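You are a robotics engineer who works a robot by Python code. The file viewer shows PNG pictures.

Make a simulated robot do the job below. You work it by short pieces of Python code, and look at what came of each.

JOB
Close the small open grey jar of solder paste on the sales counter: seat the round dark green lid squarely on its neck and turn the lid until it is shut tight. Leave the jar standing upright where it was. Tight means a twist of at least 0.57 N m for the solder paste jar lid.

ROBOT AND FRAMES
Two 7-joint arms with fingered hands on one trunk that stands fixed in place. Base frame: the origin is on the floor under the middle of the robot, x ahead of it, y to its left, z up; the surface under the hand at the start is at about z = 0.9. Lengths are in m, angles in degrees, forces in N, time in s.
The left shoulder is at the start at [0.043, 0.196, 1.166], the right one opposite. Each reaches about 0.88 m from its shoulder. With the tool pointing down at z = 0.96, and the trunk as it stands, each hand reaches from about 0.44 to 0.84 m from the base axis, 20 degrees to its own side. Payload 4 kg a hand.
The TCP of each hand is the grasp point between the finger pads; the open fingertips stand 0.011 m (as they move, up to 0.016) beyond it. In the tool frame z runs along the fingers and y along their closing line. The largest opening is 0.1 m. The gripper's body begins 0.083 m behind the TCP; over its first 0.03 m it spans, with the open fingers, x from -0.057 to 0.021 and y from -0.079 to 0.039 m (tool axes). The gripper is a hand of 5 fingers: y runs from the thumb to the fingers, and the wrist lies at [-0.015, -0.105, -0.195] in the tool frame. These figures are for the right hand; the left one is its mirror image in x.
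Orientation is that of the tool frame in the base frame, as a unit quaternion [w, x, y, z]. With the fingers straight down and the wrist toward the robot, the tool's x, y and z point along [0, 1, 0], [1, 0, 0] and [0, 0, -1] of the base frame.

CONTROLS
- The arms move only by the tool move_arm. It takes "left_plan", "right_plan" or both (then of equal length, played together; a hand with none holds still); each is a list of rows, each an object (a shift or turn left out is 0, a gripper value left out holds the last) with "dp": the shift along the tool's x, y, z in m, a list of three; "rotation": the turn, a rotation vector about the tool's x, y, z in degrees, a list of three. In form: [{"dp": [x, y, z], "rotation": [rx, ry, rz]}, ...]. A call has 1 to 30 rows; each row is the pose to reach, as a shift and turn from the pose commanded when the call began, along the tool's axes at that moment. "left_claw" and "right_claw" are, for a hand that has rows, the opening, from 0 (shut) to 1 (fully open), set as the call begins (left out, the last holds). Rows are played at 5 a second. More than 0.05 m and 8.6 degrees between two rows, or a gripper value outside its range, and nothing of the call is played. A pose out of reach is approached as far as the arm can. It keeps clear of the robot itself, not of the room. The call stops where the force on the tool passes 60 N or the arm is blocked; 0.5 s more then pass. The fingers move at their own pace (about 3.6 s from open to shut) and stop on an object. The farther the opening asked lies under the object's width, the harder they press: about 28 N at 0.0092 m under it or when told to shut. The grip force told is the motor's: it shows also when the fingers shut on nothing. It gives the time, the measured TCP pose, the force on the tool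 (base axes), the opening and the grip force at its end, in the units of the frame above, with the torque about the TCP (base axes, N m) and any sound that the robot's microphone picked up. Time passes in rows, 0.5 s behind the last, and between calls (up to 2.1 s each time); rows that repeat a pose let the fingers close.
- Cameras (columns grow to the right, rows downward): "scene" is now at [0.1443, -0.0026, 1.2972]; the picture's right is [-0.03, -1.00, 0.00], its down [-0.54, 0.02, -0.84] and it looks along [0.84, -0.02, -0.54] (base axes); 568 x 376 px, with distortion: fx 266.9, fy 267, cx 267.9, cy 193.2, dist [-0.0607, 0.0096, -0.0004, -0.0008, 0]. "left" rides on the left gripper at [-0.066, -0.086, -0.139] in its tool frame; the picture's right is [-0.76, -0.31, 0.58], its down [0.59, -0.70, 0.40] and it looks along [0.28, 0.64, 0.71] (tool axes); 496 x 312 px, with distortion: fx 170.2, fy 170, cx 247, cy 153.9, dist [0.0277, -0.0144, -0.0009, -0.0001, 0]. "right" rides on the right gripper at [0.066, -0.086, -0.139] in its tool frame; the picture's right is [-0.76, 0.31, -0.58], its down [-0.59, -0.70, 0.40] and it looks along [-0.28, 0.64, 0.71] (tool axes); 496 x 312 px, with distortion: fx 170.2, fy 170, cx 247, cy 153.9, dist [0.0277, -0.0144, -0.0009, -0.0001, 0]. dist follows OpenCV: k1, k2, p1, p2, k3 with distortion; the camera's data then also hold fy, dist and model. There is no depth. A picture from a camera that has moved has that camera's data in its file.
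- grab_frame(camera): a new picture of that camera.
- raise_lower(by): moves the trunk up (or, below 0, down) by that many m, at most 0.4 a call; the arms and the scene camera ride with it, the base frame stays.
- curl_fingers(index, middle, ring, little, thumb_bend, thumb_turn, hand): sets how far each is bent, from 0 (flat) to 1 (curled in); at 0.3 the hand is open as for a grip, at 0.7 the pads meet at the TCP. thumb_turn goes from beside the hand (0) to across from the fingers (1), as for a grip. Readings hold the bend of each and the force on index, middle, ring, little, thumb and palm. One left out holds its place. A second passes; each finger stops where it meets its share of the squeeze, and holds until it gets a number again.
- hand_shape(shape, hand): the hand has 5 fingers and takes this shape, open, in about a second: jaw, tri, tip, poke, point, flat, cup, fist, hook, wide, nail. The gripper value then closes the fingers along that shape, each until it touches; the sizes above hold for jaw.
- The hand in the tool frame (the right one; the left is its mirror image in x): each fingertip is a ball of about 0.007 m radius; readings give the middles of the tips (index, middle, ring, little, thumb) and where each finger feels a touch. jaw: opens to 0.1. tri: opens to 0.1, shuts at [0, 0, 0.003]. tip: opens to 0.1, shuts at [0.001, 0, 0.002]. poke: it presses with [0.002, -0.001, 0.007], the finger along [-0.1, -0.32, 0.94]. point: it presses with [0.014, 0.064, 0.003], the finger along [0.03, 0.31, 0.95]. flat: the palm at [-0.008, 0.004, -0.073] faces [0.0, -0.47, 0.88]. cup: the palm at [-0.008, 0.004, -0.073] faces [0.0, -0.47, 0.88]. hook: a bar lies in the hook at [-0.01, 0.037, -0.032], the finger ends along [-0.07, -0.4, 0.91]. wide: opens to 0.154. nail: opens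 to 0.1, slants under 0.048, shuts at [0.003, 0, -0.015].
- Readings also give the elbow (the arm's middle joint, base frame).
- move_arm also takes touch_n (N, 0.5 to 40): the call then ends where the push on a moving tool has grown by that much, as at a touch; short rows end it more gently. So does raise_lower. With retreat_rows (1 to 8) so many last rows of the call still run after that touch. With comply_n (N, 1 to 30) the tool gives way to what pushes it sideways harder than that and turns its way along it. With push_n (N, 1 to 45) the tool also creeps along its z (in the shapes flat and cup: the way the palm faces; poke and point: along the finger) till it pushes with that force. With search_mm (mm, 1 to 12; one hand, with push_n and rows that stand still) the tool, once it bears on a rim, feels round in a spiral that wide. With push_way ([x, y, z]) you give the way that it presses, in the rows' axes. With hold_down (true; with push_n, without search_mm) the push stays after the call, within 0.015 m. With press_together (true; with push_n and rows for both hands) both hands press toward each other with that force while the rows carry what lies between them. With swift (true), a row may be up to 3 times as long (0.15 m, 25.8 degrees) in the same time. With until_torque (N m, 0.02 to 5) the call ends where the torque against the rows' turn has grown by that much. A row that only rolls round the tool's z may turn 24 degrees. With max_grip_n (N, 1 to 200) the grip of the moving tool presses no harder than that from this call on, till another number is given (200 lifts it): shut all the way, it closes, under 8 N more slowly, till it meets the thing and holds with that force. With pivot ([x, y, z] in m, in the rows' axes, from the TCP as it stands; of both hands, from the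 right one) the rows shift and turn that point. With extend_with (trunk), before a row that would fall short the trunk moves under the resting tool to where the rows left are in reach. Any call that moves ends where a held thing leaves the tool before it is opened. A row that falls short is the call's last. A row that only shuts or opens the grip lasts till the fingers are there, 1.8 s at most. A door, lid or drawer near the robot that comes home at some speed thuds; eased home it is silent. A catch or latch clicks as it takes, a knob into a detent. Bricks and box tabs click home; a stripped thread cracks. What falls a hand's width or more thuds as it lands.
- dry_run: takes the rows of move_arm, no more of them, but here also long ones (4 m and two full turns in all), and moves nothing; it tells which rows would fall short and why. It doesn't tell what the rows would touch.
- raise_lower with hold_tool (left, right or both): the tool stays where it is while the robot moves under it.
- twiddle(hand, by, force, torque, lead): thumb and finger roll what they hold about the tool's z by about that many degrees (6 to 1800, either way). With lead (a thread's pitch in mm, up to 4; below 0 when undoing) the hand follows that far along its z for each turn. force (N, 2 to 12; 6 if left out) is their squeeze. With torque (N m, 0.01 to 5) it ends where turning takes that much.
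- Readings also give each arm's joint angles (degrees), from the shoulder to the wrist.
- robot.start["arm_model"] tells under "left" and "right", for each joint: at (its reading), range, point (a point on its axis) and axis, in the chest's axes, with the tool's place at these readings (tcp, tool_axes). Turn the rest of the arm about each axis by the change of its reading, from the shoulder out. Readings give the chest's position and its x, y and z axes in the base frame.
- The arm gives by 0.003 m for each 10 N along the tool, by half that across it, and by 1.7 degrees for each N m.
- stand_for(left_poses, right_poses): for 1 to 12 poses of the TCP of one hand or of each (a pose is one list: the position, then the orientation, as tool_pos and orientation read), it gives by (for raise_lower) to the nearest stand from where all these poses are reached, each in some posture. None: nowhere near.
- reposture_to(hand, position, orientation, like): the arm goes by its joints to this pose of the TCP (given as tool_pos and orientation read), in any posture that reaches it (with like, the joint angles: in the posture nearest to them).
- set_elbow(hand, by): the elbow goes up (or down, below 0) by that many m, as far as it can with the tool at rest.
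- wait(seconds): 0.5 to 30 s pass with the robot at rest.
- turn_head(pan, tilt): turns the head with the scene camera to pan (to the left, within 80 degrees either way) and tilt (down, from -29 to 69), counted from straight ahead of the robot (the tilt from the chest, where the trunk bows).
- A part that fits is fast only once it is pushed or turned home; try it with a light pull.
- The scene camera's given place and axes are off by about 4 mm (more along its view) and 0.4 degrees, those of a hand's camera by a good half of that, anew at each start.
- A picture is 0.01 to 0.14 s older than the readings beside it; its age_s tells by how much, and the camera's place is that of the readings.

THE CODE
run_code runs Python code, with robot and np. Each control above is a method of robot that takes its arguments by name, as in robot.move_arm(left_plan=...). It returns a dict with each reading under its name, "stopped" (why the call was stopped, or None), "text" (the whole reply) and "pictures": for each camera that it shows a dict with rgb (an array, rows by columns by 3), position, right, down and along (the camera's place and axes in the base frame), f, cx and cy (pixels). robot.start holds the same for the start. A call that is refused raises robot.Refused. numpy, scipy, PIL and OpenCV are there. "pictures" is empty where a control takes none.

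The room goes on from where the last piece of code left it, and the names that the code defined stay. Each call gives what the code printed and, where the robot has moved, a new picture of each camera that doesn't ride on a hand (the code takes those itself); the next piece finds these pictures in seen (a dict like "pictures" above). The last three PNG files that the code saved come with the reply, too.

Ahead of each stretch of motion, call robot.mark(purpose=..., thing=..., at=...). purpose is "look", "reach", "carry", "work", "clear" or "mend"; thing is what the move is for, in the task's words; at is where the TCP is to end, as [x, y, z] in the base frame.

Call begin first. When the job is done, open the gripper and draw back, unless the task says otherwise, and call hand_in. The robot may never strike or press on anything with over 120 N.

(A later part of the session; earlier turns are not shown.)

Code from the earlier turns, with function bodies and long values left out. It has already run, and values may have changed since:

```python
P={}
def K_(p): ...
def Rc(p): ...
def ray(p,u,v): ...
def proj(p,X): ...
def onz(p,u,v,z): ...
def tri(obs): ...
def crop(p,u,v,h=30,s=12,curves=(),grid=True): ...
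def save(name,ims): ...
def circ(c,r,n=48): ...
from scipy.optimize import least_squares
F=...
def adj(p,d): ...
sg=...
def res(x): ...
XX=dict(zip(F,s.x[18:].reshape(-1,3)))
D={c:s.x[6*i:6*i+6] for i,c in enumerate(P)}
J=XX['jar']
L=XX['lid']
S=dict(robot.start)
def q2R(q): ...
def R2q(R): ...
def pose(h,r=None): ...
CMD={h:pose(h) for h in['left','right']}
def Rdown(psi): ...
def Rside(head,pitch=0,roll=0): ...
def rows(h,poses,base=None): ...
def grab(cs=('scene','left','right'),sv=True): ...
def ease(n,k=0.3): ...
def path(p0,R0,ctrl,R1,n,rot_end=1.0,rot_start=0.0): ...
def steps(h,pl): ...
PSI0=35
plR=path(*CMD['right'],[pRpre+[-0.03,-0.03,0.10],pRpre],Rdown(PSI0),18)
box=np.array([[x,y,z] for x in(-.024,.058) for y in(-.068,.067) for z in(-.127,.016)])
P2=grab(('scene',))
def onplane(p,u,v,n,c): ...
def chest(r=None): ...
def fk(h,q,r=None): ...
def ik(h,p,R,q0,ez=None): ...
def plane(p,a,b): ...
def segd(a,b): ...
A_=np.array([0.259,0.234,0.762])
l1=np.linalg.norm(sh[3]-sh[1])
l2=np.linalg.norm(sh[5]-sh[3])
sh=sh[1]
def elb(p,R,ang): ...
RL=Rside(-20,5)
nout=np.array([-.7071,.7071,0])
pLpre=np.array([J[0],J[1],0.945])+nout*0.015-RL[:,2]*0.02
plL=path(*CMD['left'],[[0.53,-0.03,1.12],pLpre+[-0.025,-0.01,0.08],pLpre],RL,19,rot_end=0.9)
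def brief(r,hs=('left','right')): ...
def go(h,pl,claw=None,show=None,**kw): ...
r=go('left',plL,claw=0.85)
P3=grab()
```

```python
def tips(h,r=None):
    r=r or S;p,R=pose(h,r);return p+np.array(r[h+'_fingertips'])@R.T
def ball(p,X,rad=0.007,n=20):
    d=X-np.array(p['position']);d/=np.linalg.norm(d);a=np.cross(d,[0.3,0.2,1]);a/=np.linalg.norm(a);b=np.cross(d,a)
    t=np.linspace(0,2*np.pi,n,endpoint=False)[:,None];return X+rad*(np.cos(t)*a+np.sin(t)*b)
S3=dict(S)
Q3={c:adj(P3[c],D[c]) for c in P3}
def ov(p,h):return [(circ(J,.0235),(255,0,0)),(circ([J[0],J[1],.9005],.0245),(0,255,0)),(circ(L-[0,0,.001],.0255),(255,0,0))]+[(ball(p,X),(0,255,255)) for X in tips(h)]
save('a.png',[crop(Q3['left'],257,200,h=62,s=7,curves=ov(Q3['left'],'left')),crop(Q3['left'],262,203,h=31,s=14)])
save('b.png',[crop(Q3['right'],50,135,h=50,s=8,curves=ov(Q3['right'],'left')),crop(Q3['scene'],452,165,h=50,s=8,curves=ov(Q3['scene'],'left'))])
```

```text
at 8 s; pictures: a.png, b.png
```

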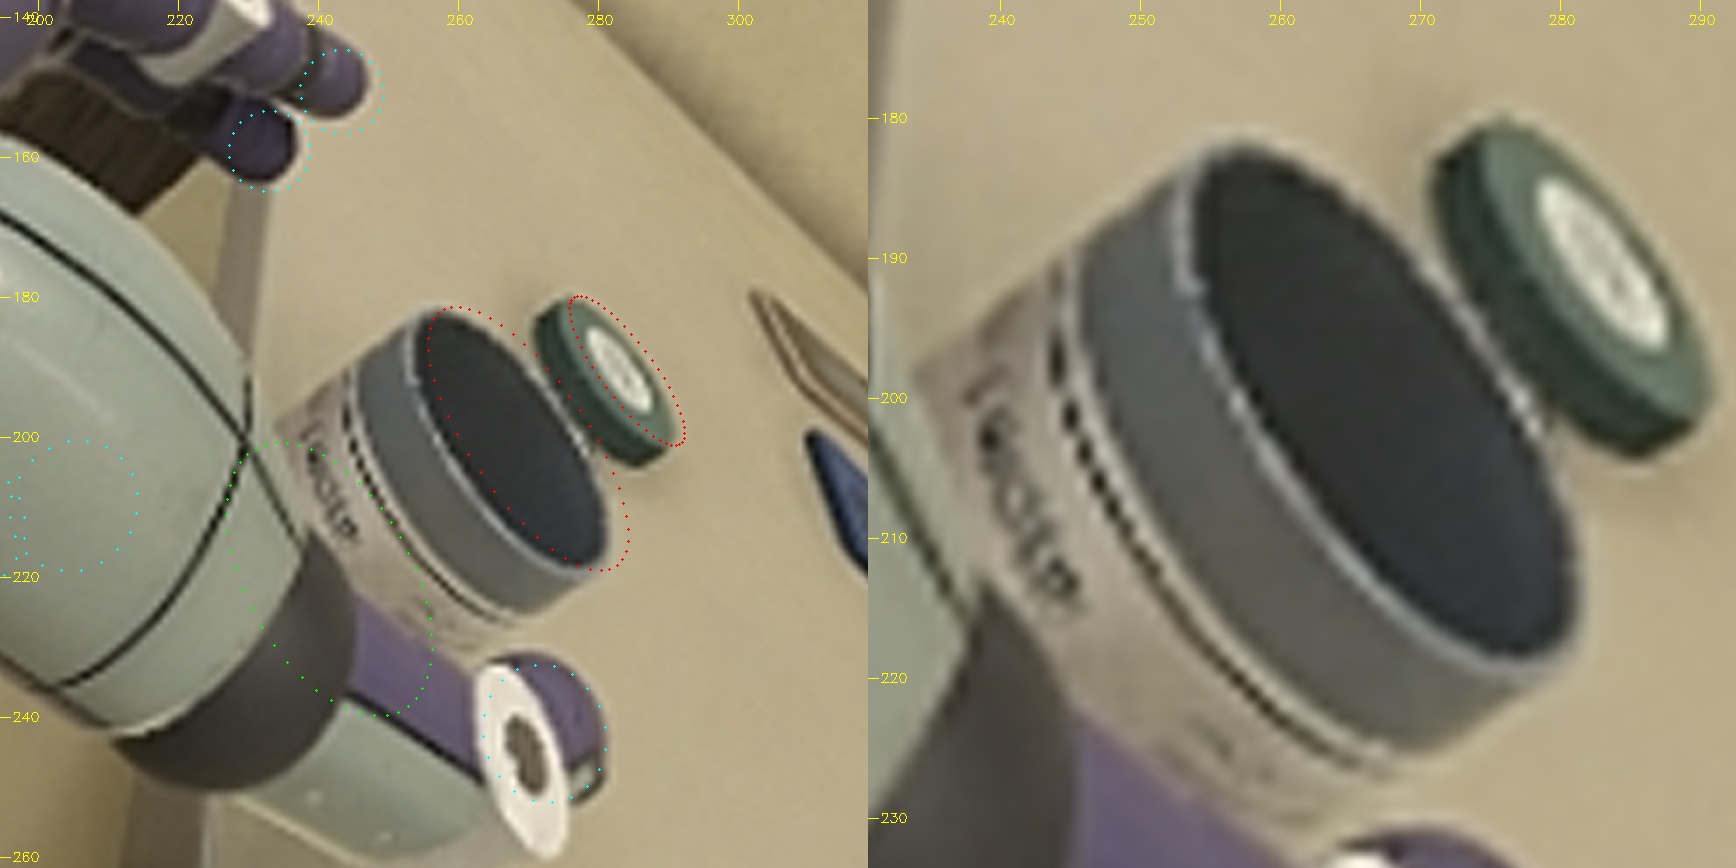

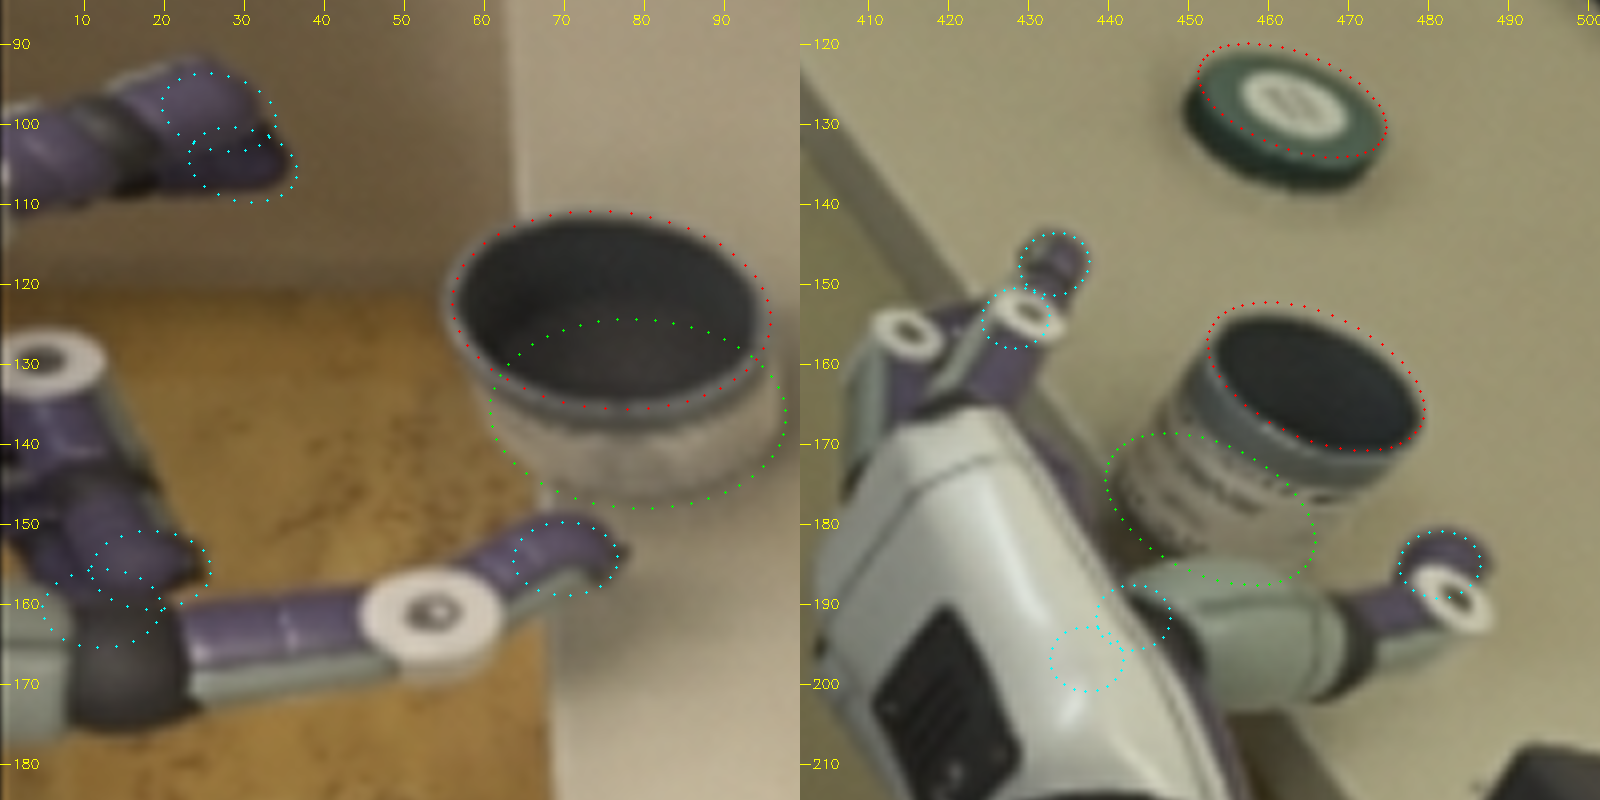

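```python
from scipy.ndimage import map_coordinates
def edgepts(p,pa,C,rad,dark=True,n=28,lo=0.6,hi=1.35):
    g=p['rgb'].astype(float).mean(2);c=proj(pa,C)[0];out=[]
    for e in proj(pa,circ(C,rad,n)):
        t=np.linspace(lo,hi,80);q=c+(e-c)*t[:,None];v=map_coordinates(g,[q[:,1],q[:,0]],order=1)
        if not dark:v=-v
        th=np.median(v[:8])+(33 if dark else 50)
        k=np.argmax(v>th)
        if k>0: out.append(q[k-1]+(q[k]-q[k-1])*(th-v[k-1])/(v[k]-v[k-1]))
    return np.array(out)
V=[('scene',P['scene']),('left',P['left']),('right',P['right']),('scene',P2['scene']),('left',P3['left']),('scene',P3['scene']),('right',P3['right'])]
J0=J-[0.001,0,0.0015]
EJ=[edgepts(p,adj(p,D[c]),J0,0.022) for c,p in V]
EL=[edgepts(p,adj(p,D[c]),L-[0,0,0.001],0.014,dark=False,lo=0.45,hi=1.6,n=16) for c,p in V]
print([len(e) for e in EJ],[len(e) for e in EL])
def cres(pa,E,C,rad):
    q=proj(pa,circ(C,rad,120));d=np.linalg.norm(E[:,None]-q[None],axis=2);k=d.argmin(1)
    t=q[(k+1)%120]-q[k-1];t/=np.linalg.norm(t,axis=1)[:,None];e=E-q[k];return e[:,0]*t[:,1]-e[:,1]*t[:,0]
FK=['c1','c2','dot','p1','p2'];ci={'scene':0,'left':1,'right':2}
tipobs=[(4,tips('left',S3)[0],(241.3,148.6)),(4,tips('left',S3)[1],(231.6,158.2)),(4,tips('left',S3)[4],(271.8,241.3)),(5,tips('left',S3)[0],(433.1,147.0)),(5,tips('left',S3)[4],(482,184.8))]
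def bundle():
    nv=len(V)
    def res(x):
        r=[x[:18]/sg];X=x[18:33].reshape(-1,3);Jx=x[33:36];Lx=x[36:39];pe=x[41:].reshape(nv,6)
        r.append((pe/np.r_[[.0005]*3,[.0015]*3]).ravel())
        pa=[adj(p,x[6*ci[c]:6*ci[c]+6]+pe[i]) for i,(c,p) in enumerate(V)]
        for i in range(3): r.append(((proj(pa[i],X)-np.array([F[k][i] for k in FK]))/0.4).ravel())
        for i in range(nv):
            if EJ[i] is not None: r.append(cres(pa[i],EJ[i],Jx,x[39])/0.8)
            if EL[i] is not None: r.append(cres(pa[i],EL[i],Lx,x[40])/0.8)
        for i,Xt,q in tipobs:r.append((proj(pa[i],Xt)[0]-q)/0.9)
        return np.concatenate(r)
    s=least_squares(res,np.r_[D['scene'],D['left'],D['right'],np.array([XX[k] for k in FK]).ravel(),J,L,.022,.014,np.zeros(6*nv)],x_scale=.001,loss='soft_l1')
    cov=np.linalg.inv(s.jac.T@s.jac);print('cost',s.cost,(s.x[:18]/sg).round(1));print(s.x[18:24].round(4),s.x[33:41].round(4),np.sqrt(np.diag(cov))[33:41].round(4));return s.x
x=bundle()
D={c:x[6*i:6*i+6] for c,i in ci.items()};J=x[33:36];L=x[36:39]
pa=adj(P3['left'],D['left']+x[41+24:41+30])
save('a.png',[crop(pa,262,203,h=36,s=14,curves=[(circ(J,.0235),(255,0,0)),(circ(J-[0,0,.011],.0235),(255,255,0)),(circ([J[0],J[1],.9],.0235),(0,255,0)),(circ(L-[0,0,.001],.0255),(255,0,0)),(circ([L[0],L[1],.9],.0255),(0,255,0))])])
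```

```text
[28, 28, 28, 28, 28, 28, 28] [16, 16, 16, 16, 11, 16, 16]
cost 20.033640345398364 [-0.3  0.  -1.4  0.5  0.5 -1.1  0.4  0.3  2.2 -0.   0.9 -0.6 -0.8  0.7
 -0.4 -0.7 -0.3 -0.1]
[ 0.543  -0.2084  0.8993  0.6472 -0.2997  0.9019] [ 0.5918 -0.0627  0.9429  0.7583 -0.0481  0.9098  0.0222  0.0152] [0.0016 0.0005 0.0011 0.0026 0.0008 0.0015 0.0002 0.0003]
at 8 s; pictures: a.png
```

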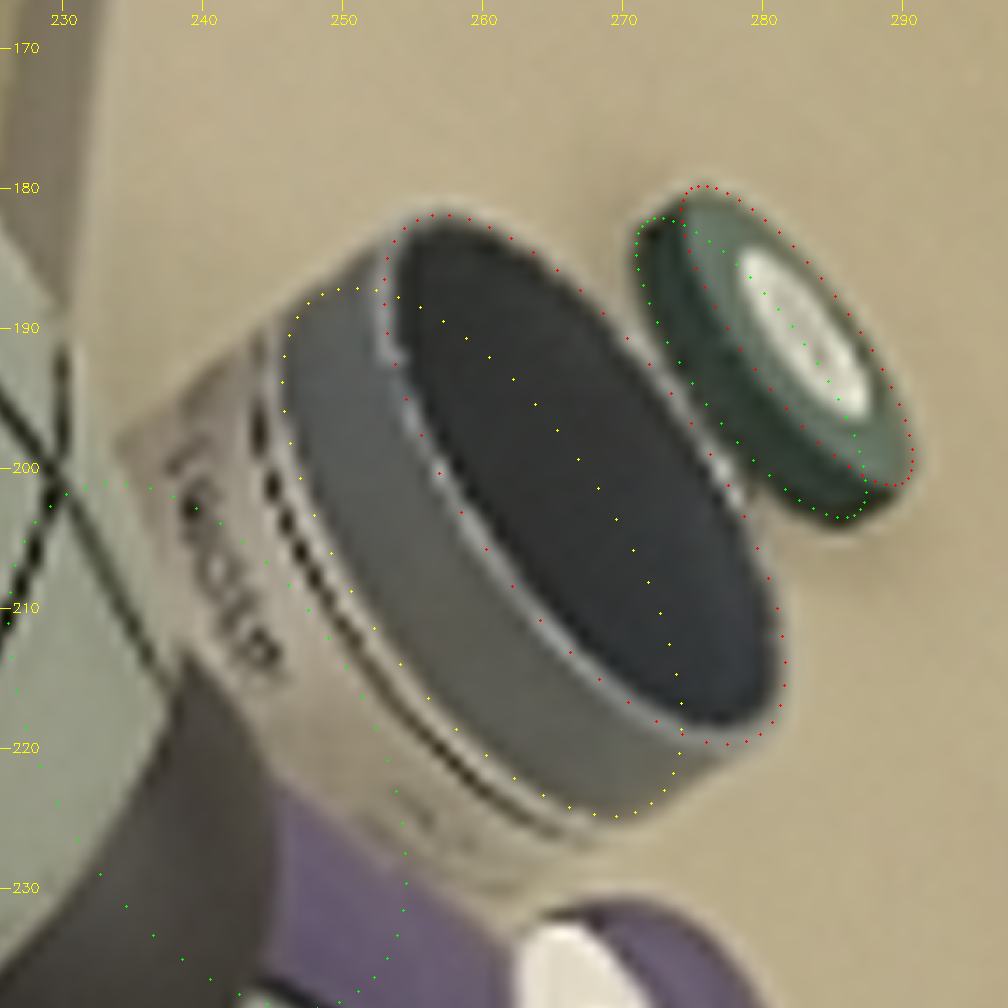

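```python
CMD['left']=pose('left')
RL=Rside(-20,2);pLg=np.array([J[0],J[1],0.9178])-RL[:,2]*0.002
pl=path(*CMD['left'],[pLg-RL[:,2]*0.014+[0,0,0.006],pLg],RL,8)
robot.mark(purpose='reach',thing='grey jar of solder paste',at=pLg.tolist())
r=go('left',pl,claw=0.62,touch_n=4)
P4=grab(sv=False);S4=dict(S);Q4={c:adj(P4[c],D[c]) for c in P4}
print(pLg,tips('left').round(4))
save('a.png',[crop(Q4['left'],265,190,h=62,s=7,curves=ov(Q4['left'],'left'))])
save('b.png',[crop(Q4['right'],70,135,h=50,s=8,curves=ov(Q4['right'],'left')),crop(Q4['scene'],452,175,h=50,s=8,curves=ov(Q4['scene'],'left'))])
```

```text
t 10.2 stopped: None
  left_tool_pos: [0.5933, -0.0624, 0.9169]
  left_orientation: [0.685, 0.124, 0.708, -0.12]
  left_contact_force: [0.0, 0.1, -1.1]
  left_ft_torque: [-0.01, -0.03, 0.0]
  left_finger_gap: 0.0611
  left_gripper_force: 0.1
  left_shape: tri
  left_bend: [0.46, 0.45, 0.94, 0.96, 0.46, 0.99]
  left_finger forces: [0.0, 0.0, 0.0, 0.0, 0.0, 0.0]
  left_fingertips: [[-0.0091, 0.038, 0.0039], [0.0088, 0.0376, 0.0041], [0.0243, -0.0167, -0.0406], [0.0333, -0.0163, -0.0494], [0.0003, -0.0388, 0.0031]]
  left_joint angles: [41.6, 6.1, -71.9, 90.4, -51.2, -89.5, 172.3]
  left_elbow: [0.2584, 0.2063, 0.8989]
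  left joints allow a turn about the tool's z of: [360.0, -50.0]
  chest position: [0.023, -0.0007, 1.1676]
[ 0.58991355 -0.06199169  0.9178698 ] [[ 0.6102 -0.0281  0.9259]
 [ 0.6097 -0.0283  0.908 ]
 [ 0.5487 -0.064   0.894 ]
 [ 0.5403 -0.0606  0.8852]
 [ 0.583  -0.0999  0.9165]]
at 10 s; pictures: scene, a.png, b.png
```

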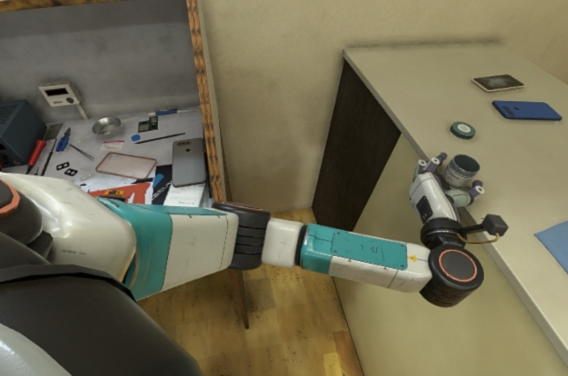

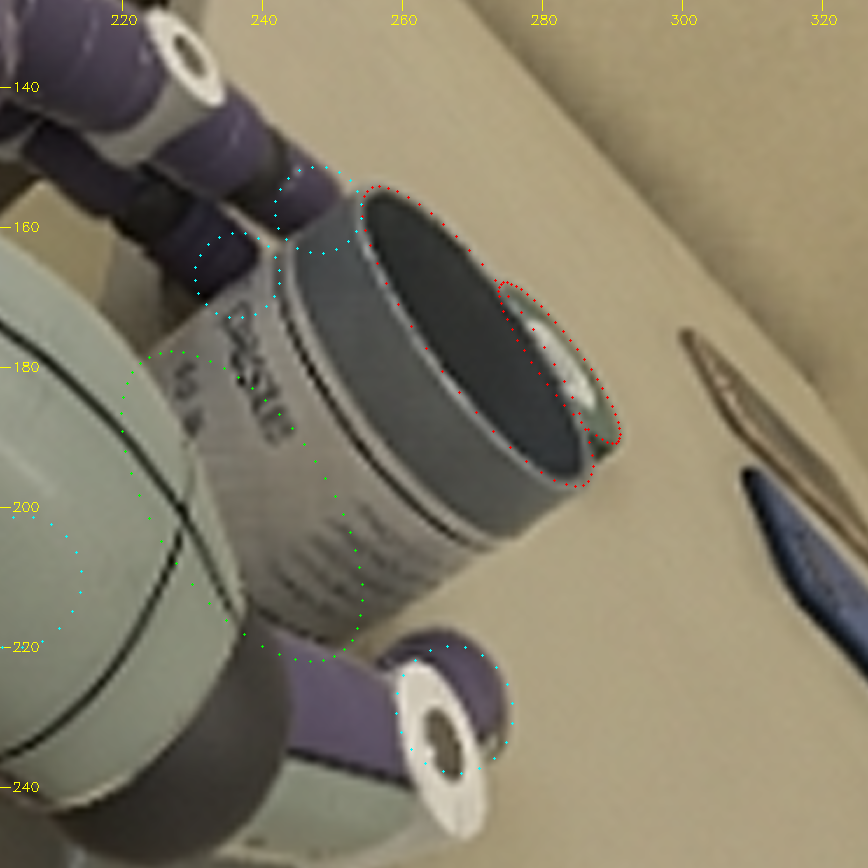

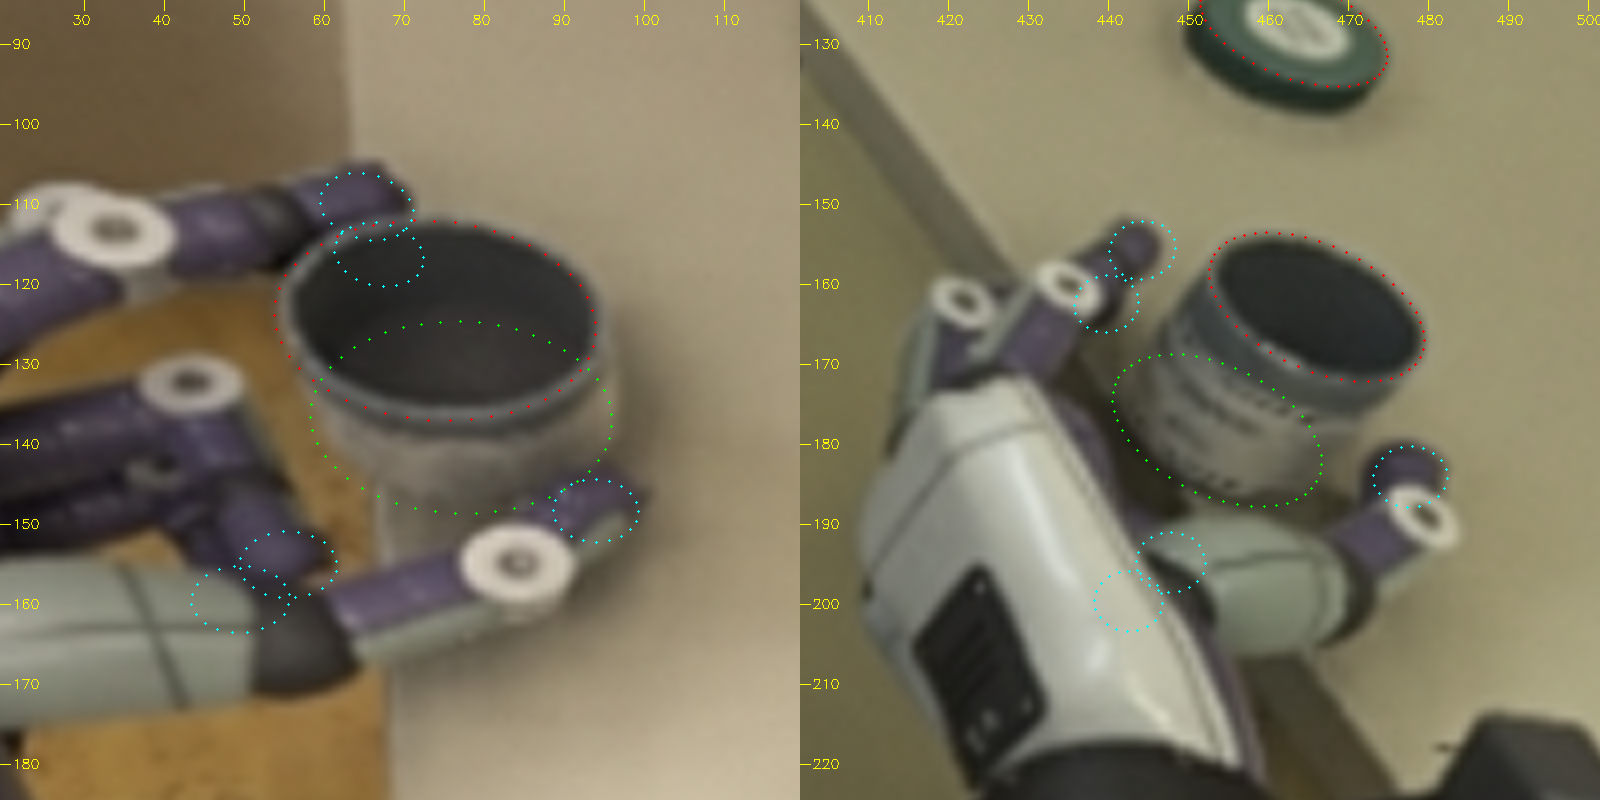

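```python
robot.mark(purpose='work',thing='grey jar of solder paste (hold it)',at=pLg.tolist())
r=robot.move_arm(left_plan=[{'dp':[0,0,-0.0035]}]*6,left_claw=0.0);S.update(r);brief(r,('left',));CMD['left']=pose('left')
P5=grab(sv=False);S5=dict(S);Q5={c:adj(P5[c],D[c]) for c in P5}
print(tips('left').round(4))
save('a.png',[crop(Q5['left'],265,190,h=62,s=7,curves=ov(Q5['left'],'left'))])
save('b.png',[crop(Q5['right'],70,135,h=50,s=8,curves=ov(Q5['right'],'left')),crop(Q5['scene'],452,175,h=50,s=8,curves=ov(Q5['scene'],'left'))])
```

```text
t 12.6 stopped: None
  left_tool_pos: [0.5884, -0.0595, 0.9171]
  left_orientation: [0.684, 0.125, 0.709, -0.12]
  left_contact_force: [0.4, 0.0, 0.4]
  left_mean force: [0.16, -0.17, 0.16]
  left_ft_torque: [0.0, 0.0, 0.05]
  left_finger_gap: 0.0342
  left_gripper_force: 28.1
  left_shape: tri
  left_bend: [0.57, 0.56, 1.0, 1.0, 0.55, 1.0]
  left_finger forces: [13.3, 13.4, 0.1, 0.0, 26.8, 0.1]
  left_fingertips: [[-0.008, 0.0237, 0.004], [0.0076, 0.0242, 0.0028], [0.0227, -0.0199, -0.0524], [0.0327, -0.0181, -0.062], [-0.001, -0.0301, 0.0035]]
  left_touch: [[-0.0089, 0.0205, 0.0011], [0.0078, 0.0201, 0.0028], -, -, [-0.0006, -0.0254, 0.0026]]
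  left_joint angles: [41.2, 6.4, -72.0, 91.4, -51.4, -89.8, 171.9]
  left_elbow: [0.254, 0.2044, 0.898]
  left joints allow a turn about the tool's z of: [360.0, -50.0]
  chest position: [0.0231, -0.0007, 1.1676]
[[ 0.6005 -0.0387  0.925 ]
 [ 0.599  -0.0376  0.9094]
 [ 0.5316 -0.06    0.8963]
 [ 0.5229 -0.0549  0.8866]
 [ 0.5815 -0.089   0.9179]]
at 13 s; pictures: scene, a.png, b.png
```

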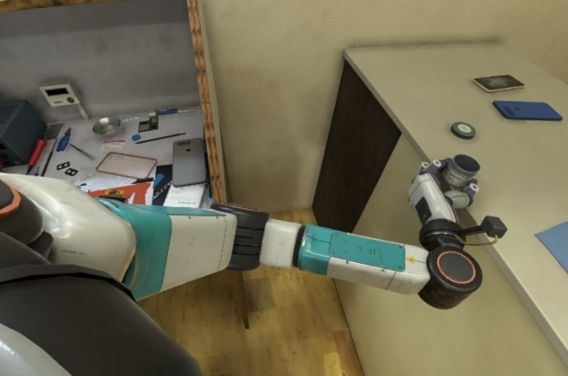

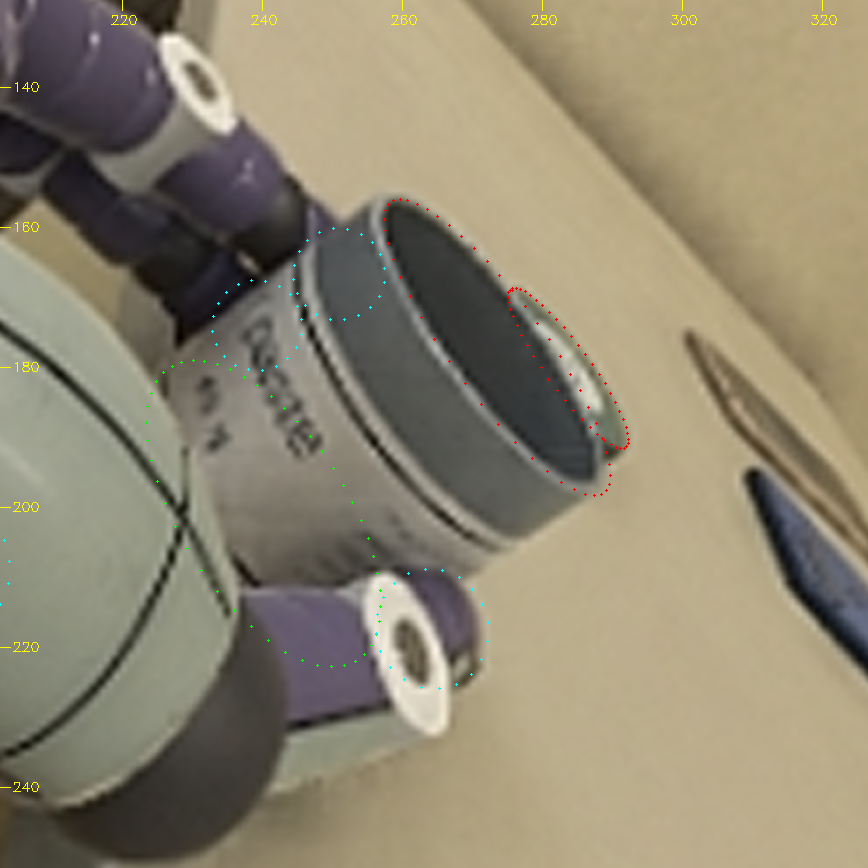

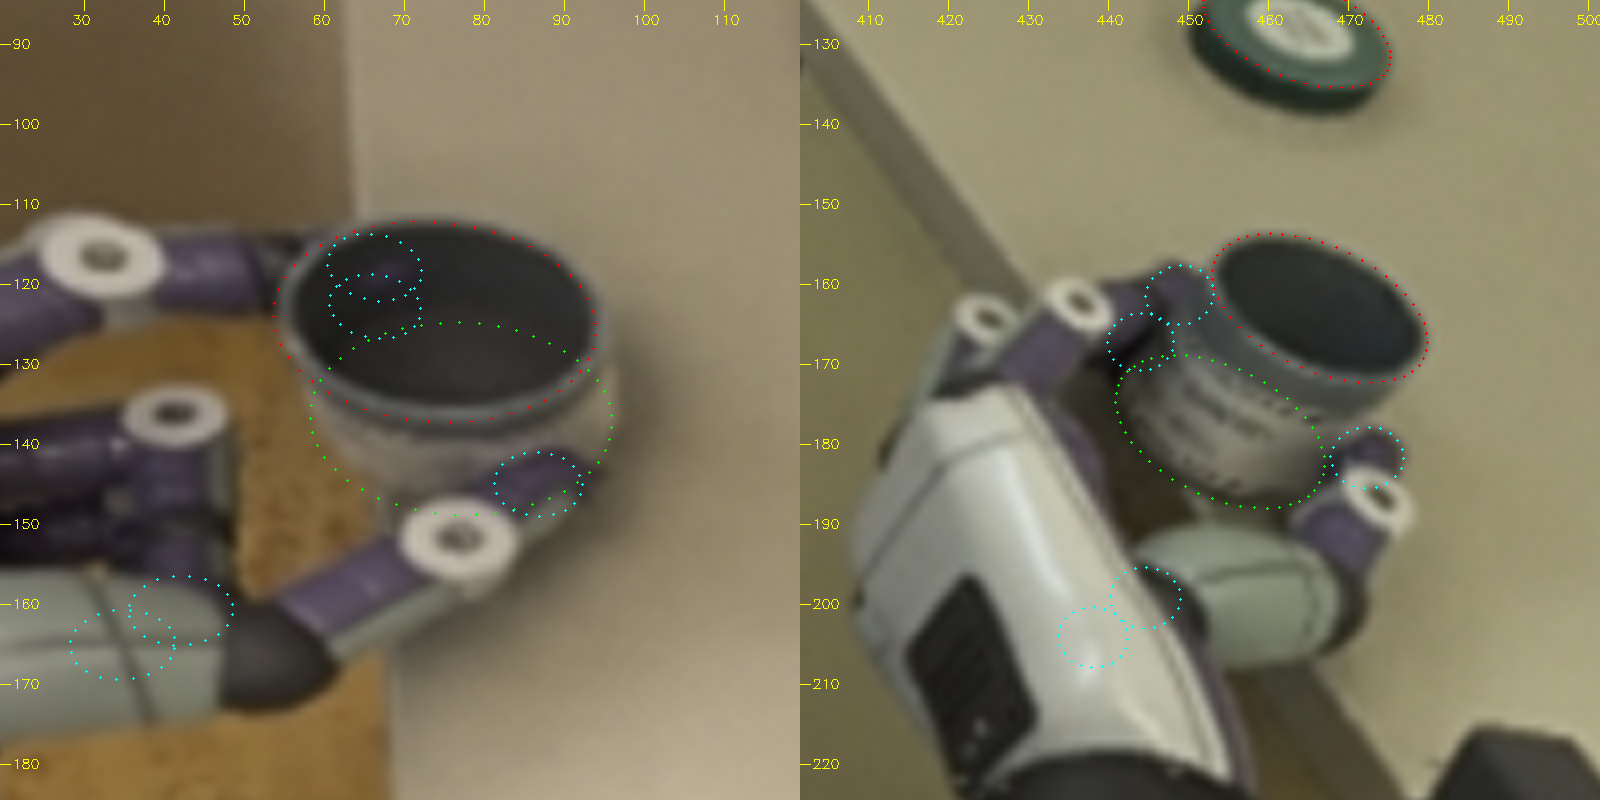

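```python
CMD['right']=(np.array([0.5515,-0.2908,1.15]),Rdown(0));print(pose('right')[0])
PSI0=35
pRpre=np.array([L[0],L[1],0.945])
plR=path(*CMD['right'],[pRpre+[-0.02,-0.025,0.11],pRpre],Rdown(PSI0),15)
print(steps('right',plR))
d=robot.dry_run(right_plan=rows('right',plR));print(d['text'])
if 'every row is in reach' in d['text']:
    robot.mark(purpose='reach',thing='dark green lid',at=[float(L[0]),float(L[1]),0.911])
    r=go('right',plR,claw=0.68,show=('left','right'))
    P6=grab(sv=False);S6=dict(S);Q6={c:adj(P6[c],D[c]) for c in P6}
    print(pRpre,tips('right').round(4))
    save('a.png',[crop(Q6['right'],*proj(Q6['right'],L+[0,0,.02])[0],h=70,s=6,curves=ov(Q6['right'],'right'))])
    save('b.png',[crop(Q6[c],*proj(Q6[c],L+[0,0,.02])[0],h=40,s=10,curves=ov(Q6[c],'right')) for c in('left','scene')])
```

```text
[ 0.5501 -0.2905  1.1501]
(np.float64(0.041719617674306986), np.float64(2.9773156899811095))
every row is in reach
right fingertips at the last pose, as now bent (base frame): [[0.797, -0.008, 0.946], [0.809, -0.022, 0.942], [0.758, -0.076, 0.986], [0.763, -0.083, 0.994], [0.71, -0.08, 0.943]]
t 16.1 stopped: None
  left_tool_pos: [0.5881, -0.0598, 0.9174]
  left_orientation: [0.684, 0.124, 0.709, -0.12]
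  left_contact_force: [0.5, 0.2, 0.6]
  left_ft_torque: [0.0, 0.03, 0.01]
  left_finger_gap: 0.0342
  left_gripper_force: 27.8
  left_shape: tri
  left_bend: [0.57, 0.56, 1.0, 1.0, 0.55, 1.0]
  left_finger forces: [13.3, 13.4, 0.1, 0.0, 26.8, 0.1]
  left_fingertips: [[-0.008, 0.0237, 0.004], [0.0076, 0.0242, 0.0028], [0.0244, -0.0201, -0.0541], [0.032, -0.0168, -0.0617], [-0.0002, -0.0302, 0.0025]]
  left_touch: [[-0.0083, 0.0206, 0.0016], [0.0075, 0.0201, 0.0029], -, -, [0.001, -0.0266, 0.0027]]
  left_joint angles: [41.1, 6.4, -71.8, 91.6, -51.5, -89.9, 171.7]
  left_elbow: [0.2562, 0.2064, 0.8964]
  right_tool_pos: [0.7583, -0.048, 0.9449]
  right_orientation: [-0.002, 0.462, 0.887, 0.002]
  right_contact_force: [-0.1, -0.4, 0.6]
  right_ft_torque: [0.02, 0.01, 0.03]
  right_finger_gap: 0.0681
  right_gripper_force: 0.0
  right_shape: tri
  right_bend: [0.43, 0.43, 0.94, 0.95, 0.43, 0.99]
  right_finger forces: [0.1, 0.0, 0.0, 0.0, 0.0, 0.1]
  right_fingertips: [[0.0089, 0.0412, 0.0039], [-0.0088, 0.0411, 0.0034], [-0.0238, -0.0169, -0.0414], [-0.0331, -0.0158, -0.0487], [-0.0002, -0.0414, 0.0029]]
  right_joint angles: [79.8, 7.7, -49.0, 39.5, 58.8, -65.0, -13.9]
  right_elbow: [0.3819, -0.2187, 1.0961]
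  right joints allow a turn about the tool's z of: [70.0, -10.0]
  chest position: [0.0233, -0.0008, 1.1672]
[ 0.75833892 -0.04809354  0.945     ] [[ 0.787  -0.0171  0.9411]
 [ 0.797  -0.0316  0.9415]
 [ 0.7582 -0.0774  0.9861]
 [ 0.7644 -0.0844  0.9934]
 [ 0.7245 -0.0719  0.9419]]
at 16 s; pictures: scene, a.png, b.png
```

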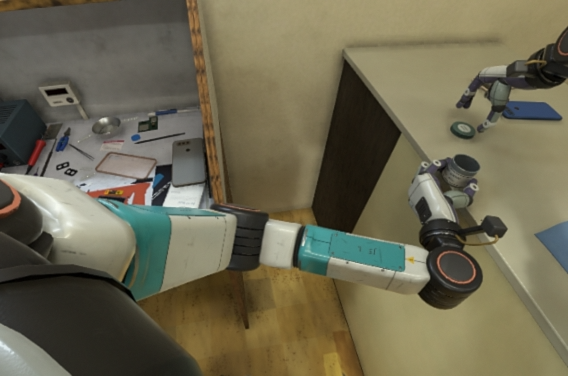

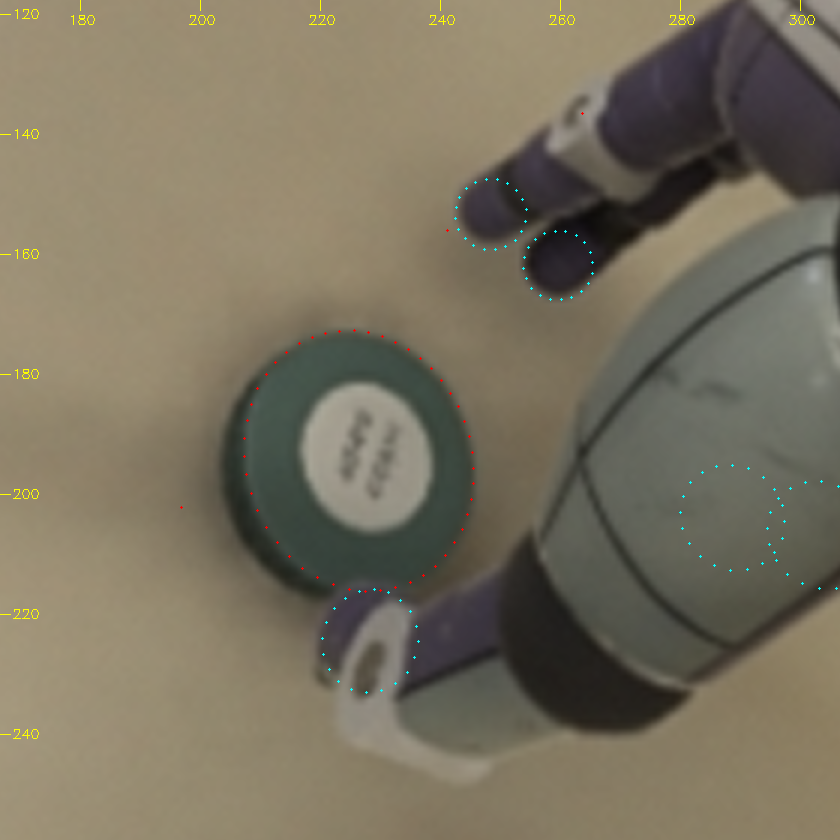

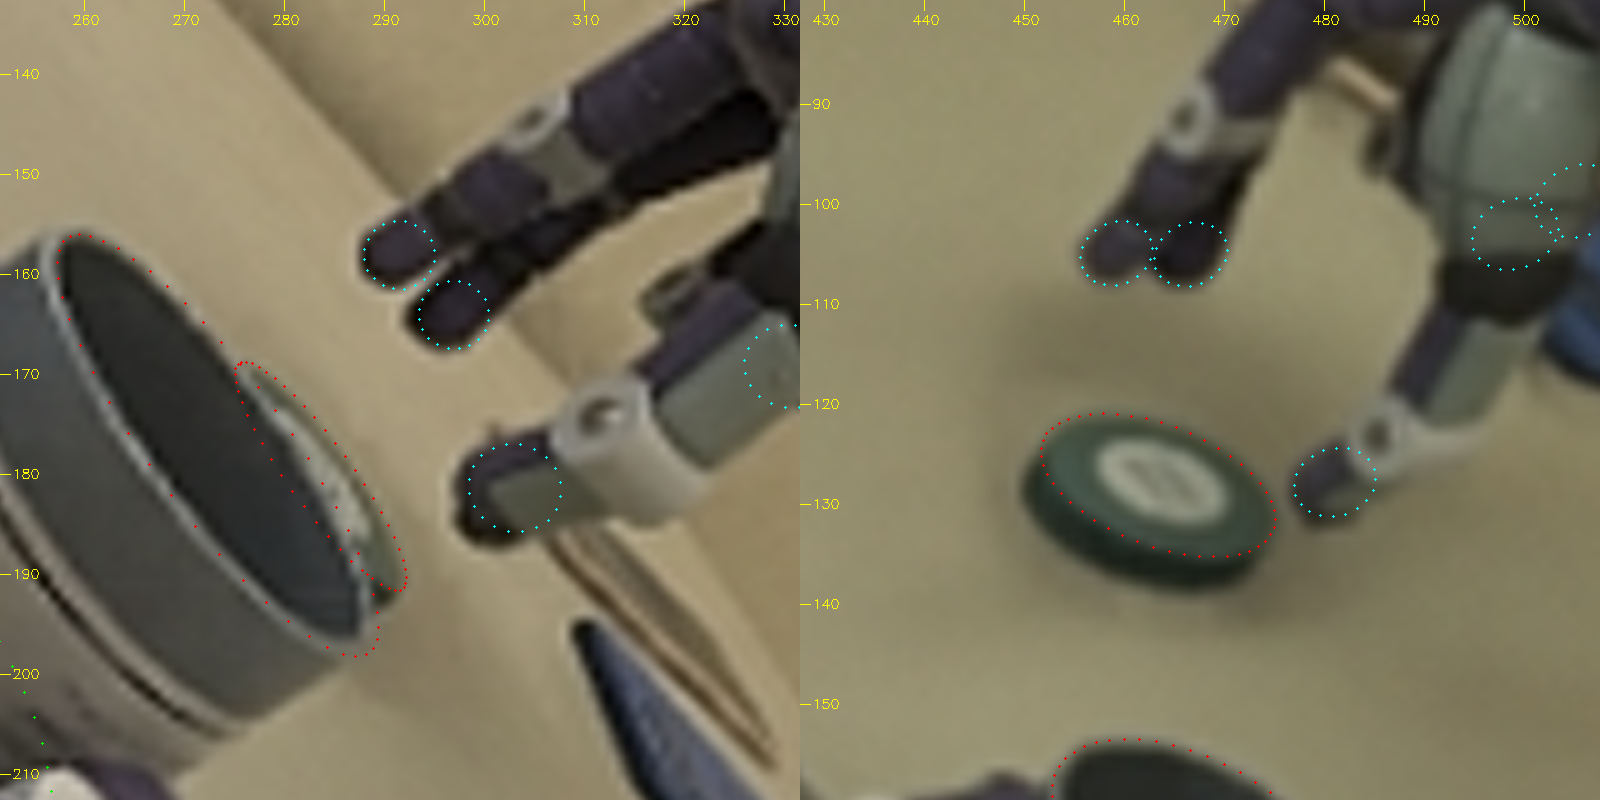

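```python
pl=[(np.array([L[0],L[1]-0.0003,z]),Rdown(PSI0)) for z in [0.94,0.935,0.93,0.925,0.92,0.916,0.913,0.9115,0.910,0.909]]
r=go('right',pl,touch_n=1.8)
P7=grab(sv=False);S7=dict(S);Q7={c:adj(P7[c],D[c]) for c in P7}
print(tips('right').round(4))
save('a.png',[crop(Q7['right'],*proj(Q7['right'],L+[0,0,.0])[0],h=60,s=7,curves=ov(Q7['right'],'right'))])
save('b.png',[crop(Q7[c],*proj(Q7[c],L+[0,0,.01])[0],h=30,s=13,curves=ov(Q7[c],'right')) for c in('left','scene')])
```

```text
t 18.5 stopped: stopped in row 9 (right hand): the force on the tool changed by as much as was asked; the commanded pose now lies on the row's line, as far along as the tool got
  right_tool_pos: [0.758, -0.0466, 0.9115]
  right_orientation: [-0.001, 0.46, 0.888, 0.001]
  right_contact_force: [-0.4, 0.2, 0.1]
  right_ft_torque: [0.01, 0.05, 0.0]
  right_finger_gap: 0.0682
  right_gripper_force: 0.0
  right_shape: tri
  right_bend: [0.43, 0.43, 0.94, 0.95, 0.43, 0.99]
  right_finger forces: [0.0, 0.0, 0.0, 0.0, 0.1, 0.0]
  right_fingertips: [[0.0089, 0.0412, 0.0039], [-0.0088, 0.0411, 0.0034], [-0.0238, -0.0169, -0.0414], [-0.0331, -0.0158, -0.0487], [-0.0002, -0.0414, 0.0029]]
  right_joint angles: [77.3, 7.0, -49.0, 37.8, 58.2, -61.9, -15.2]
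  right_elbow: [0.378, -0.2168, 1.0819]
  right joints allow a turn about the tool's z of: [70.0, -10.0]
  chest position: [0.023, -0.0005, 1.1671]
  stopped in row 9 (right hand): the force on the tool changed by as much as was asked; the commanded pose now lies on the row's line, as far along as the tool got
[[ 0.7865 -0.0156  0.9077]
 [ 0.7966 -0.0301  0.9081]
 [ 0.758  -0.0759  0.9528]
 [ 0.7642 -0.0829  0.9601]
 [ 0.7243 -0.0706  0.9086]]
at 18 s; pictures: scene, a.png, b.png
```

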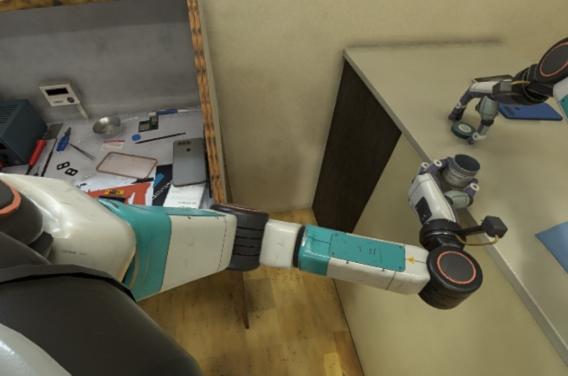

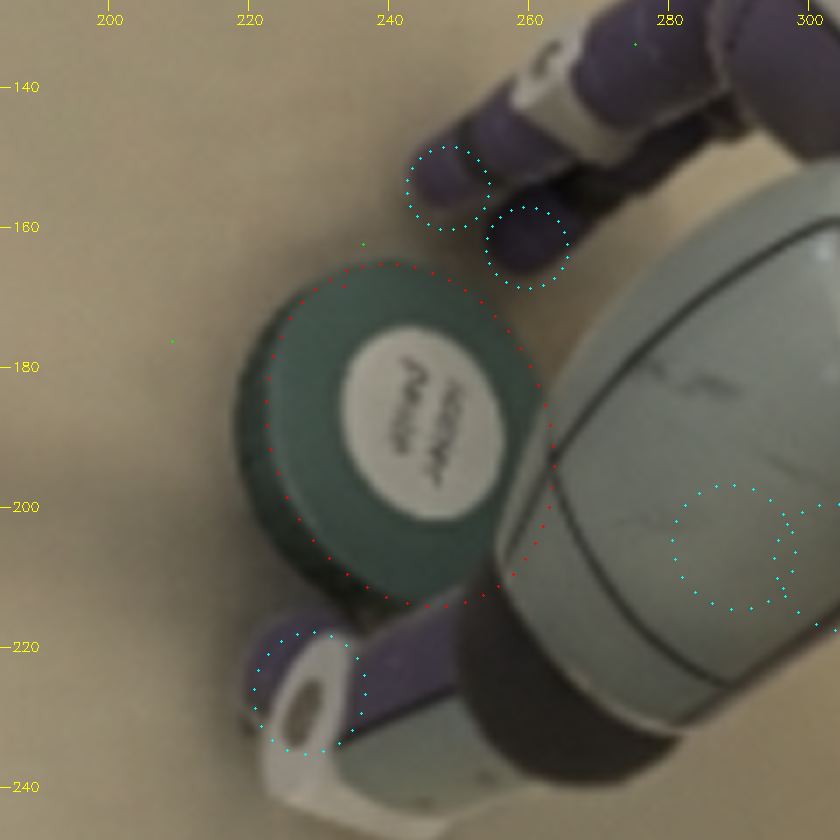

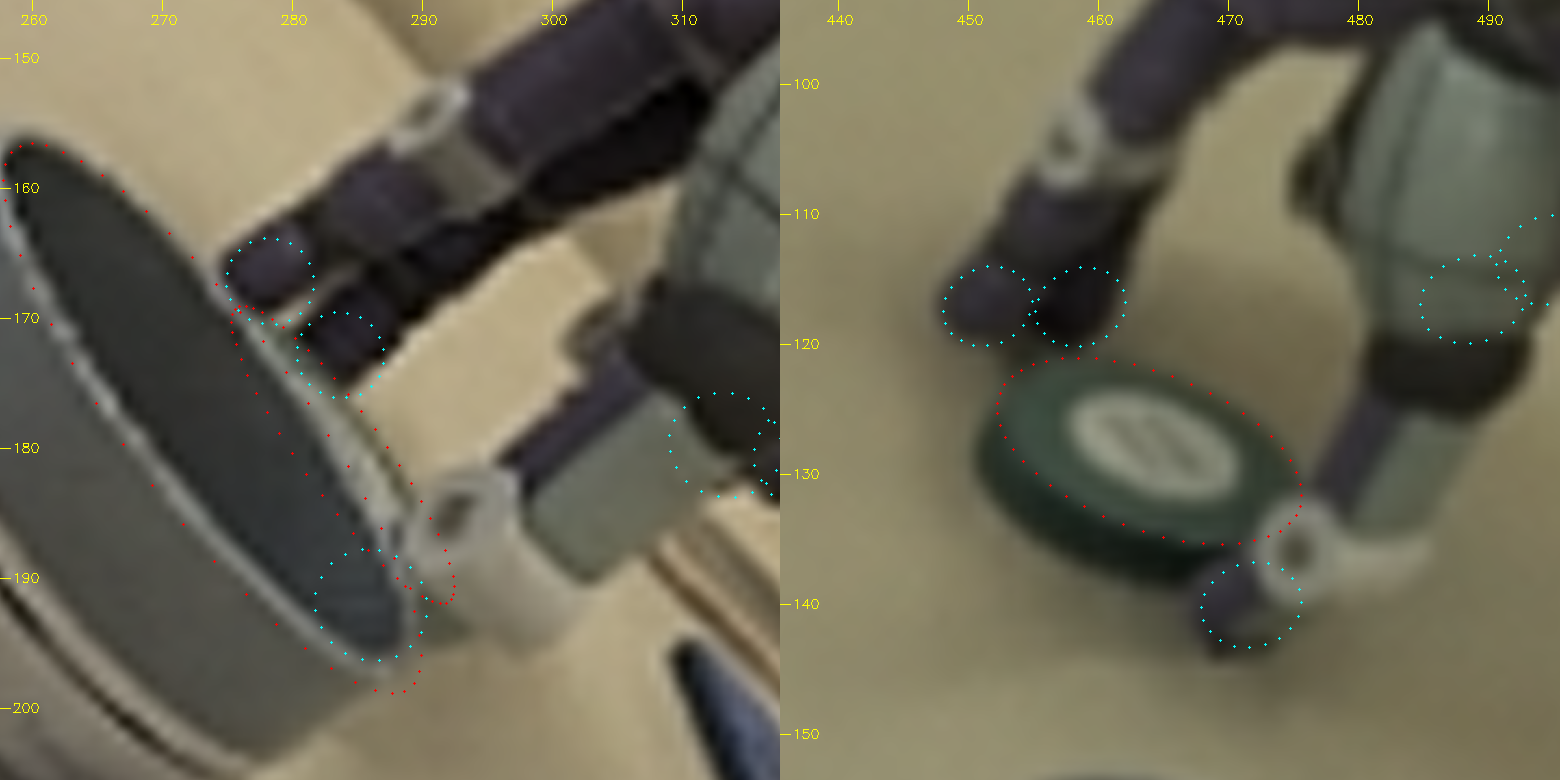

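```python
r=robot.move_arm(right_plan=[{'dp':[0,0,0.0007]}]*5,right_claw=0.0,max_grip_n=12);S.update(r);brief(r,('right',))
P8=grab(sv=False);S8=dict(S);Q8={c:adj(P8[c],D[c]) for c in P8}
print(tips('right').round(4))
save('a.png',[crop(Q8['right'],*proj(Q8['right'],L+[0,0,.0])[0],h=60,s=7,curves=ov(Q8['right'],'right'))])
save('b.png',[crop(Q8[c],*proj(Q8[c],L+[0,0,.01])[0],h=30,s=13,curves=ov(Q8[c],'right')) for c in('left','scene')])
```

```text
t 21.2 stopped: None
  right_tool_pos: [0.7593, -0.048, 0.9135]
  right_orientation: [-0.003, 0.461, 0.887, 0.002]
  right_contact_force: [-0.6, -0.3, 2.8]
  right_mean force: [0.02, -0.1, 2.22]
  right_ft_torque: [-0.05, 0.06, -0.01]
  right_finger_gap: 0.0432
  right_gripper_force: 12.2
  right_shape: tri
  right_bend: [0.54, 0.54, 1.0, 1.0, 0.52, 1.0]
  right_finger forces: [6.4, 7.1, 0.1, 0.1, 14.0, 0.1]
  right_fingertips: [[0.0088, 0.0268, 0.0044], [-0.0087, 0.0264, 0.0045], [-0.0228, -0.0199, -0.0539], [-0.0319, -0.0182, -0.0624], [-0.0002, -0.0337, 0.0029]]
  right_touch: [[0.0082, 0.0227, 0.004], [-0.0086, 0.0215, 0.0035], -, -, [0.0011, -0.0286, 0.0045]]
  right_joint angles: [77.6, 6.6, -48.8, 36.9, 58.3, -61.8, -15.9]
  right_elbow: [0.3773, -0.2145, 1.0874]
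  right joints allow a turn about the tool's z of: [70.0, -10.0]
  chest position: [0.0227, -0.0007, 1.1672]
[[ 0.7762 -0.0254  0.9092]
 [ 0.7859 -0.0399  0.909 ]
 [ 0.7563 -0.0784  0.9672]
 [ 0.763  -0.085   0.9757]
 [ 0.7318 -0.0675  0.9106]]
at 21 s; pictures: scene, a.png, b.png
```

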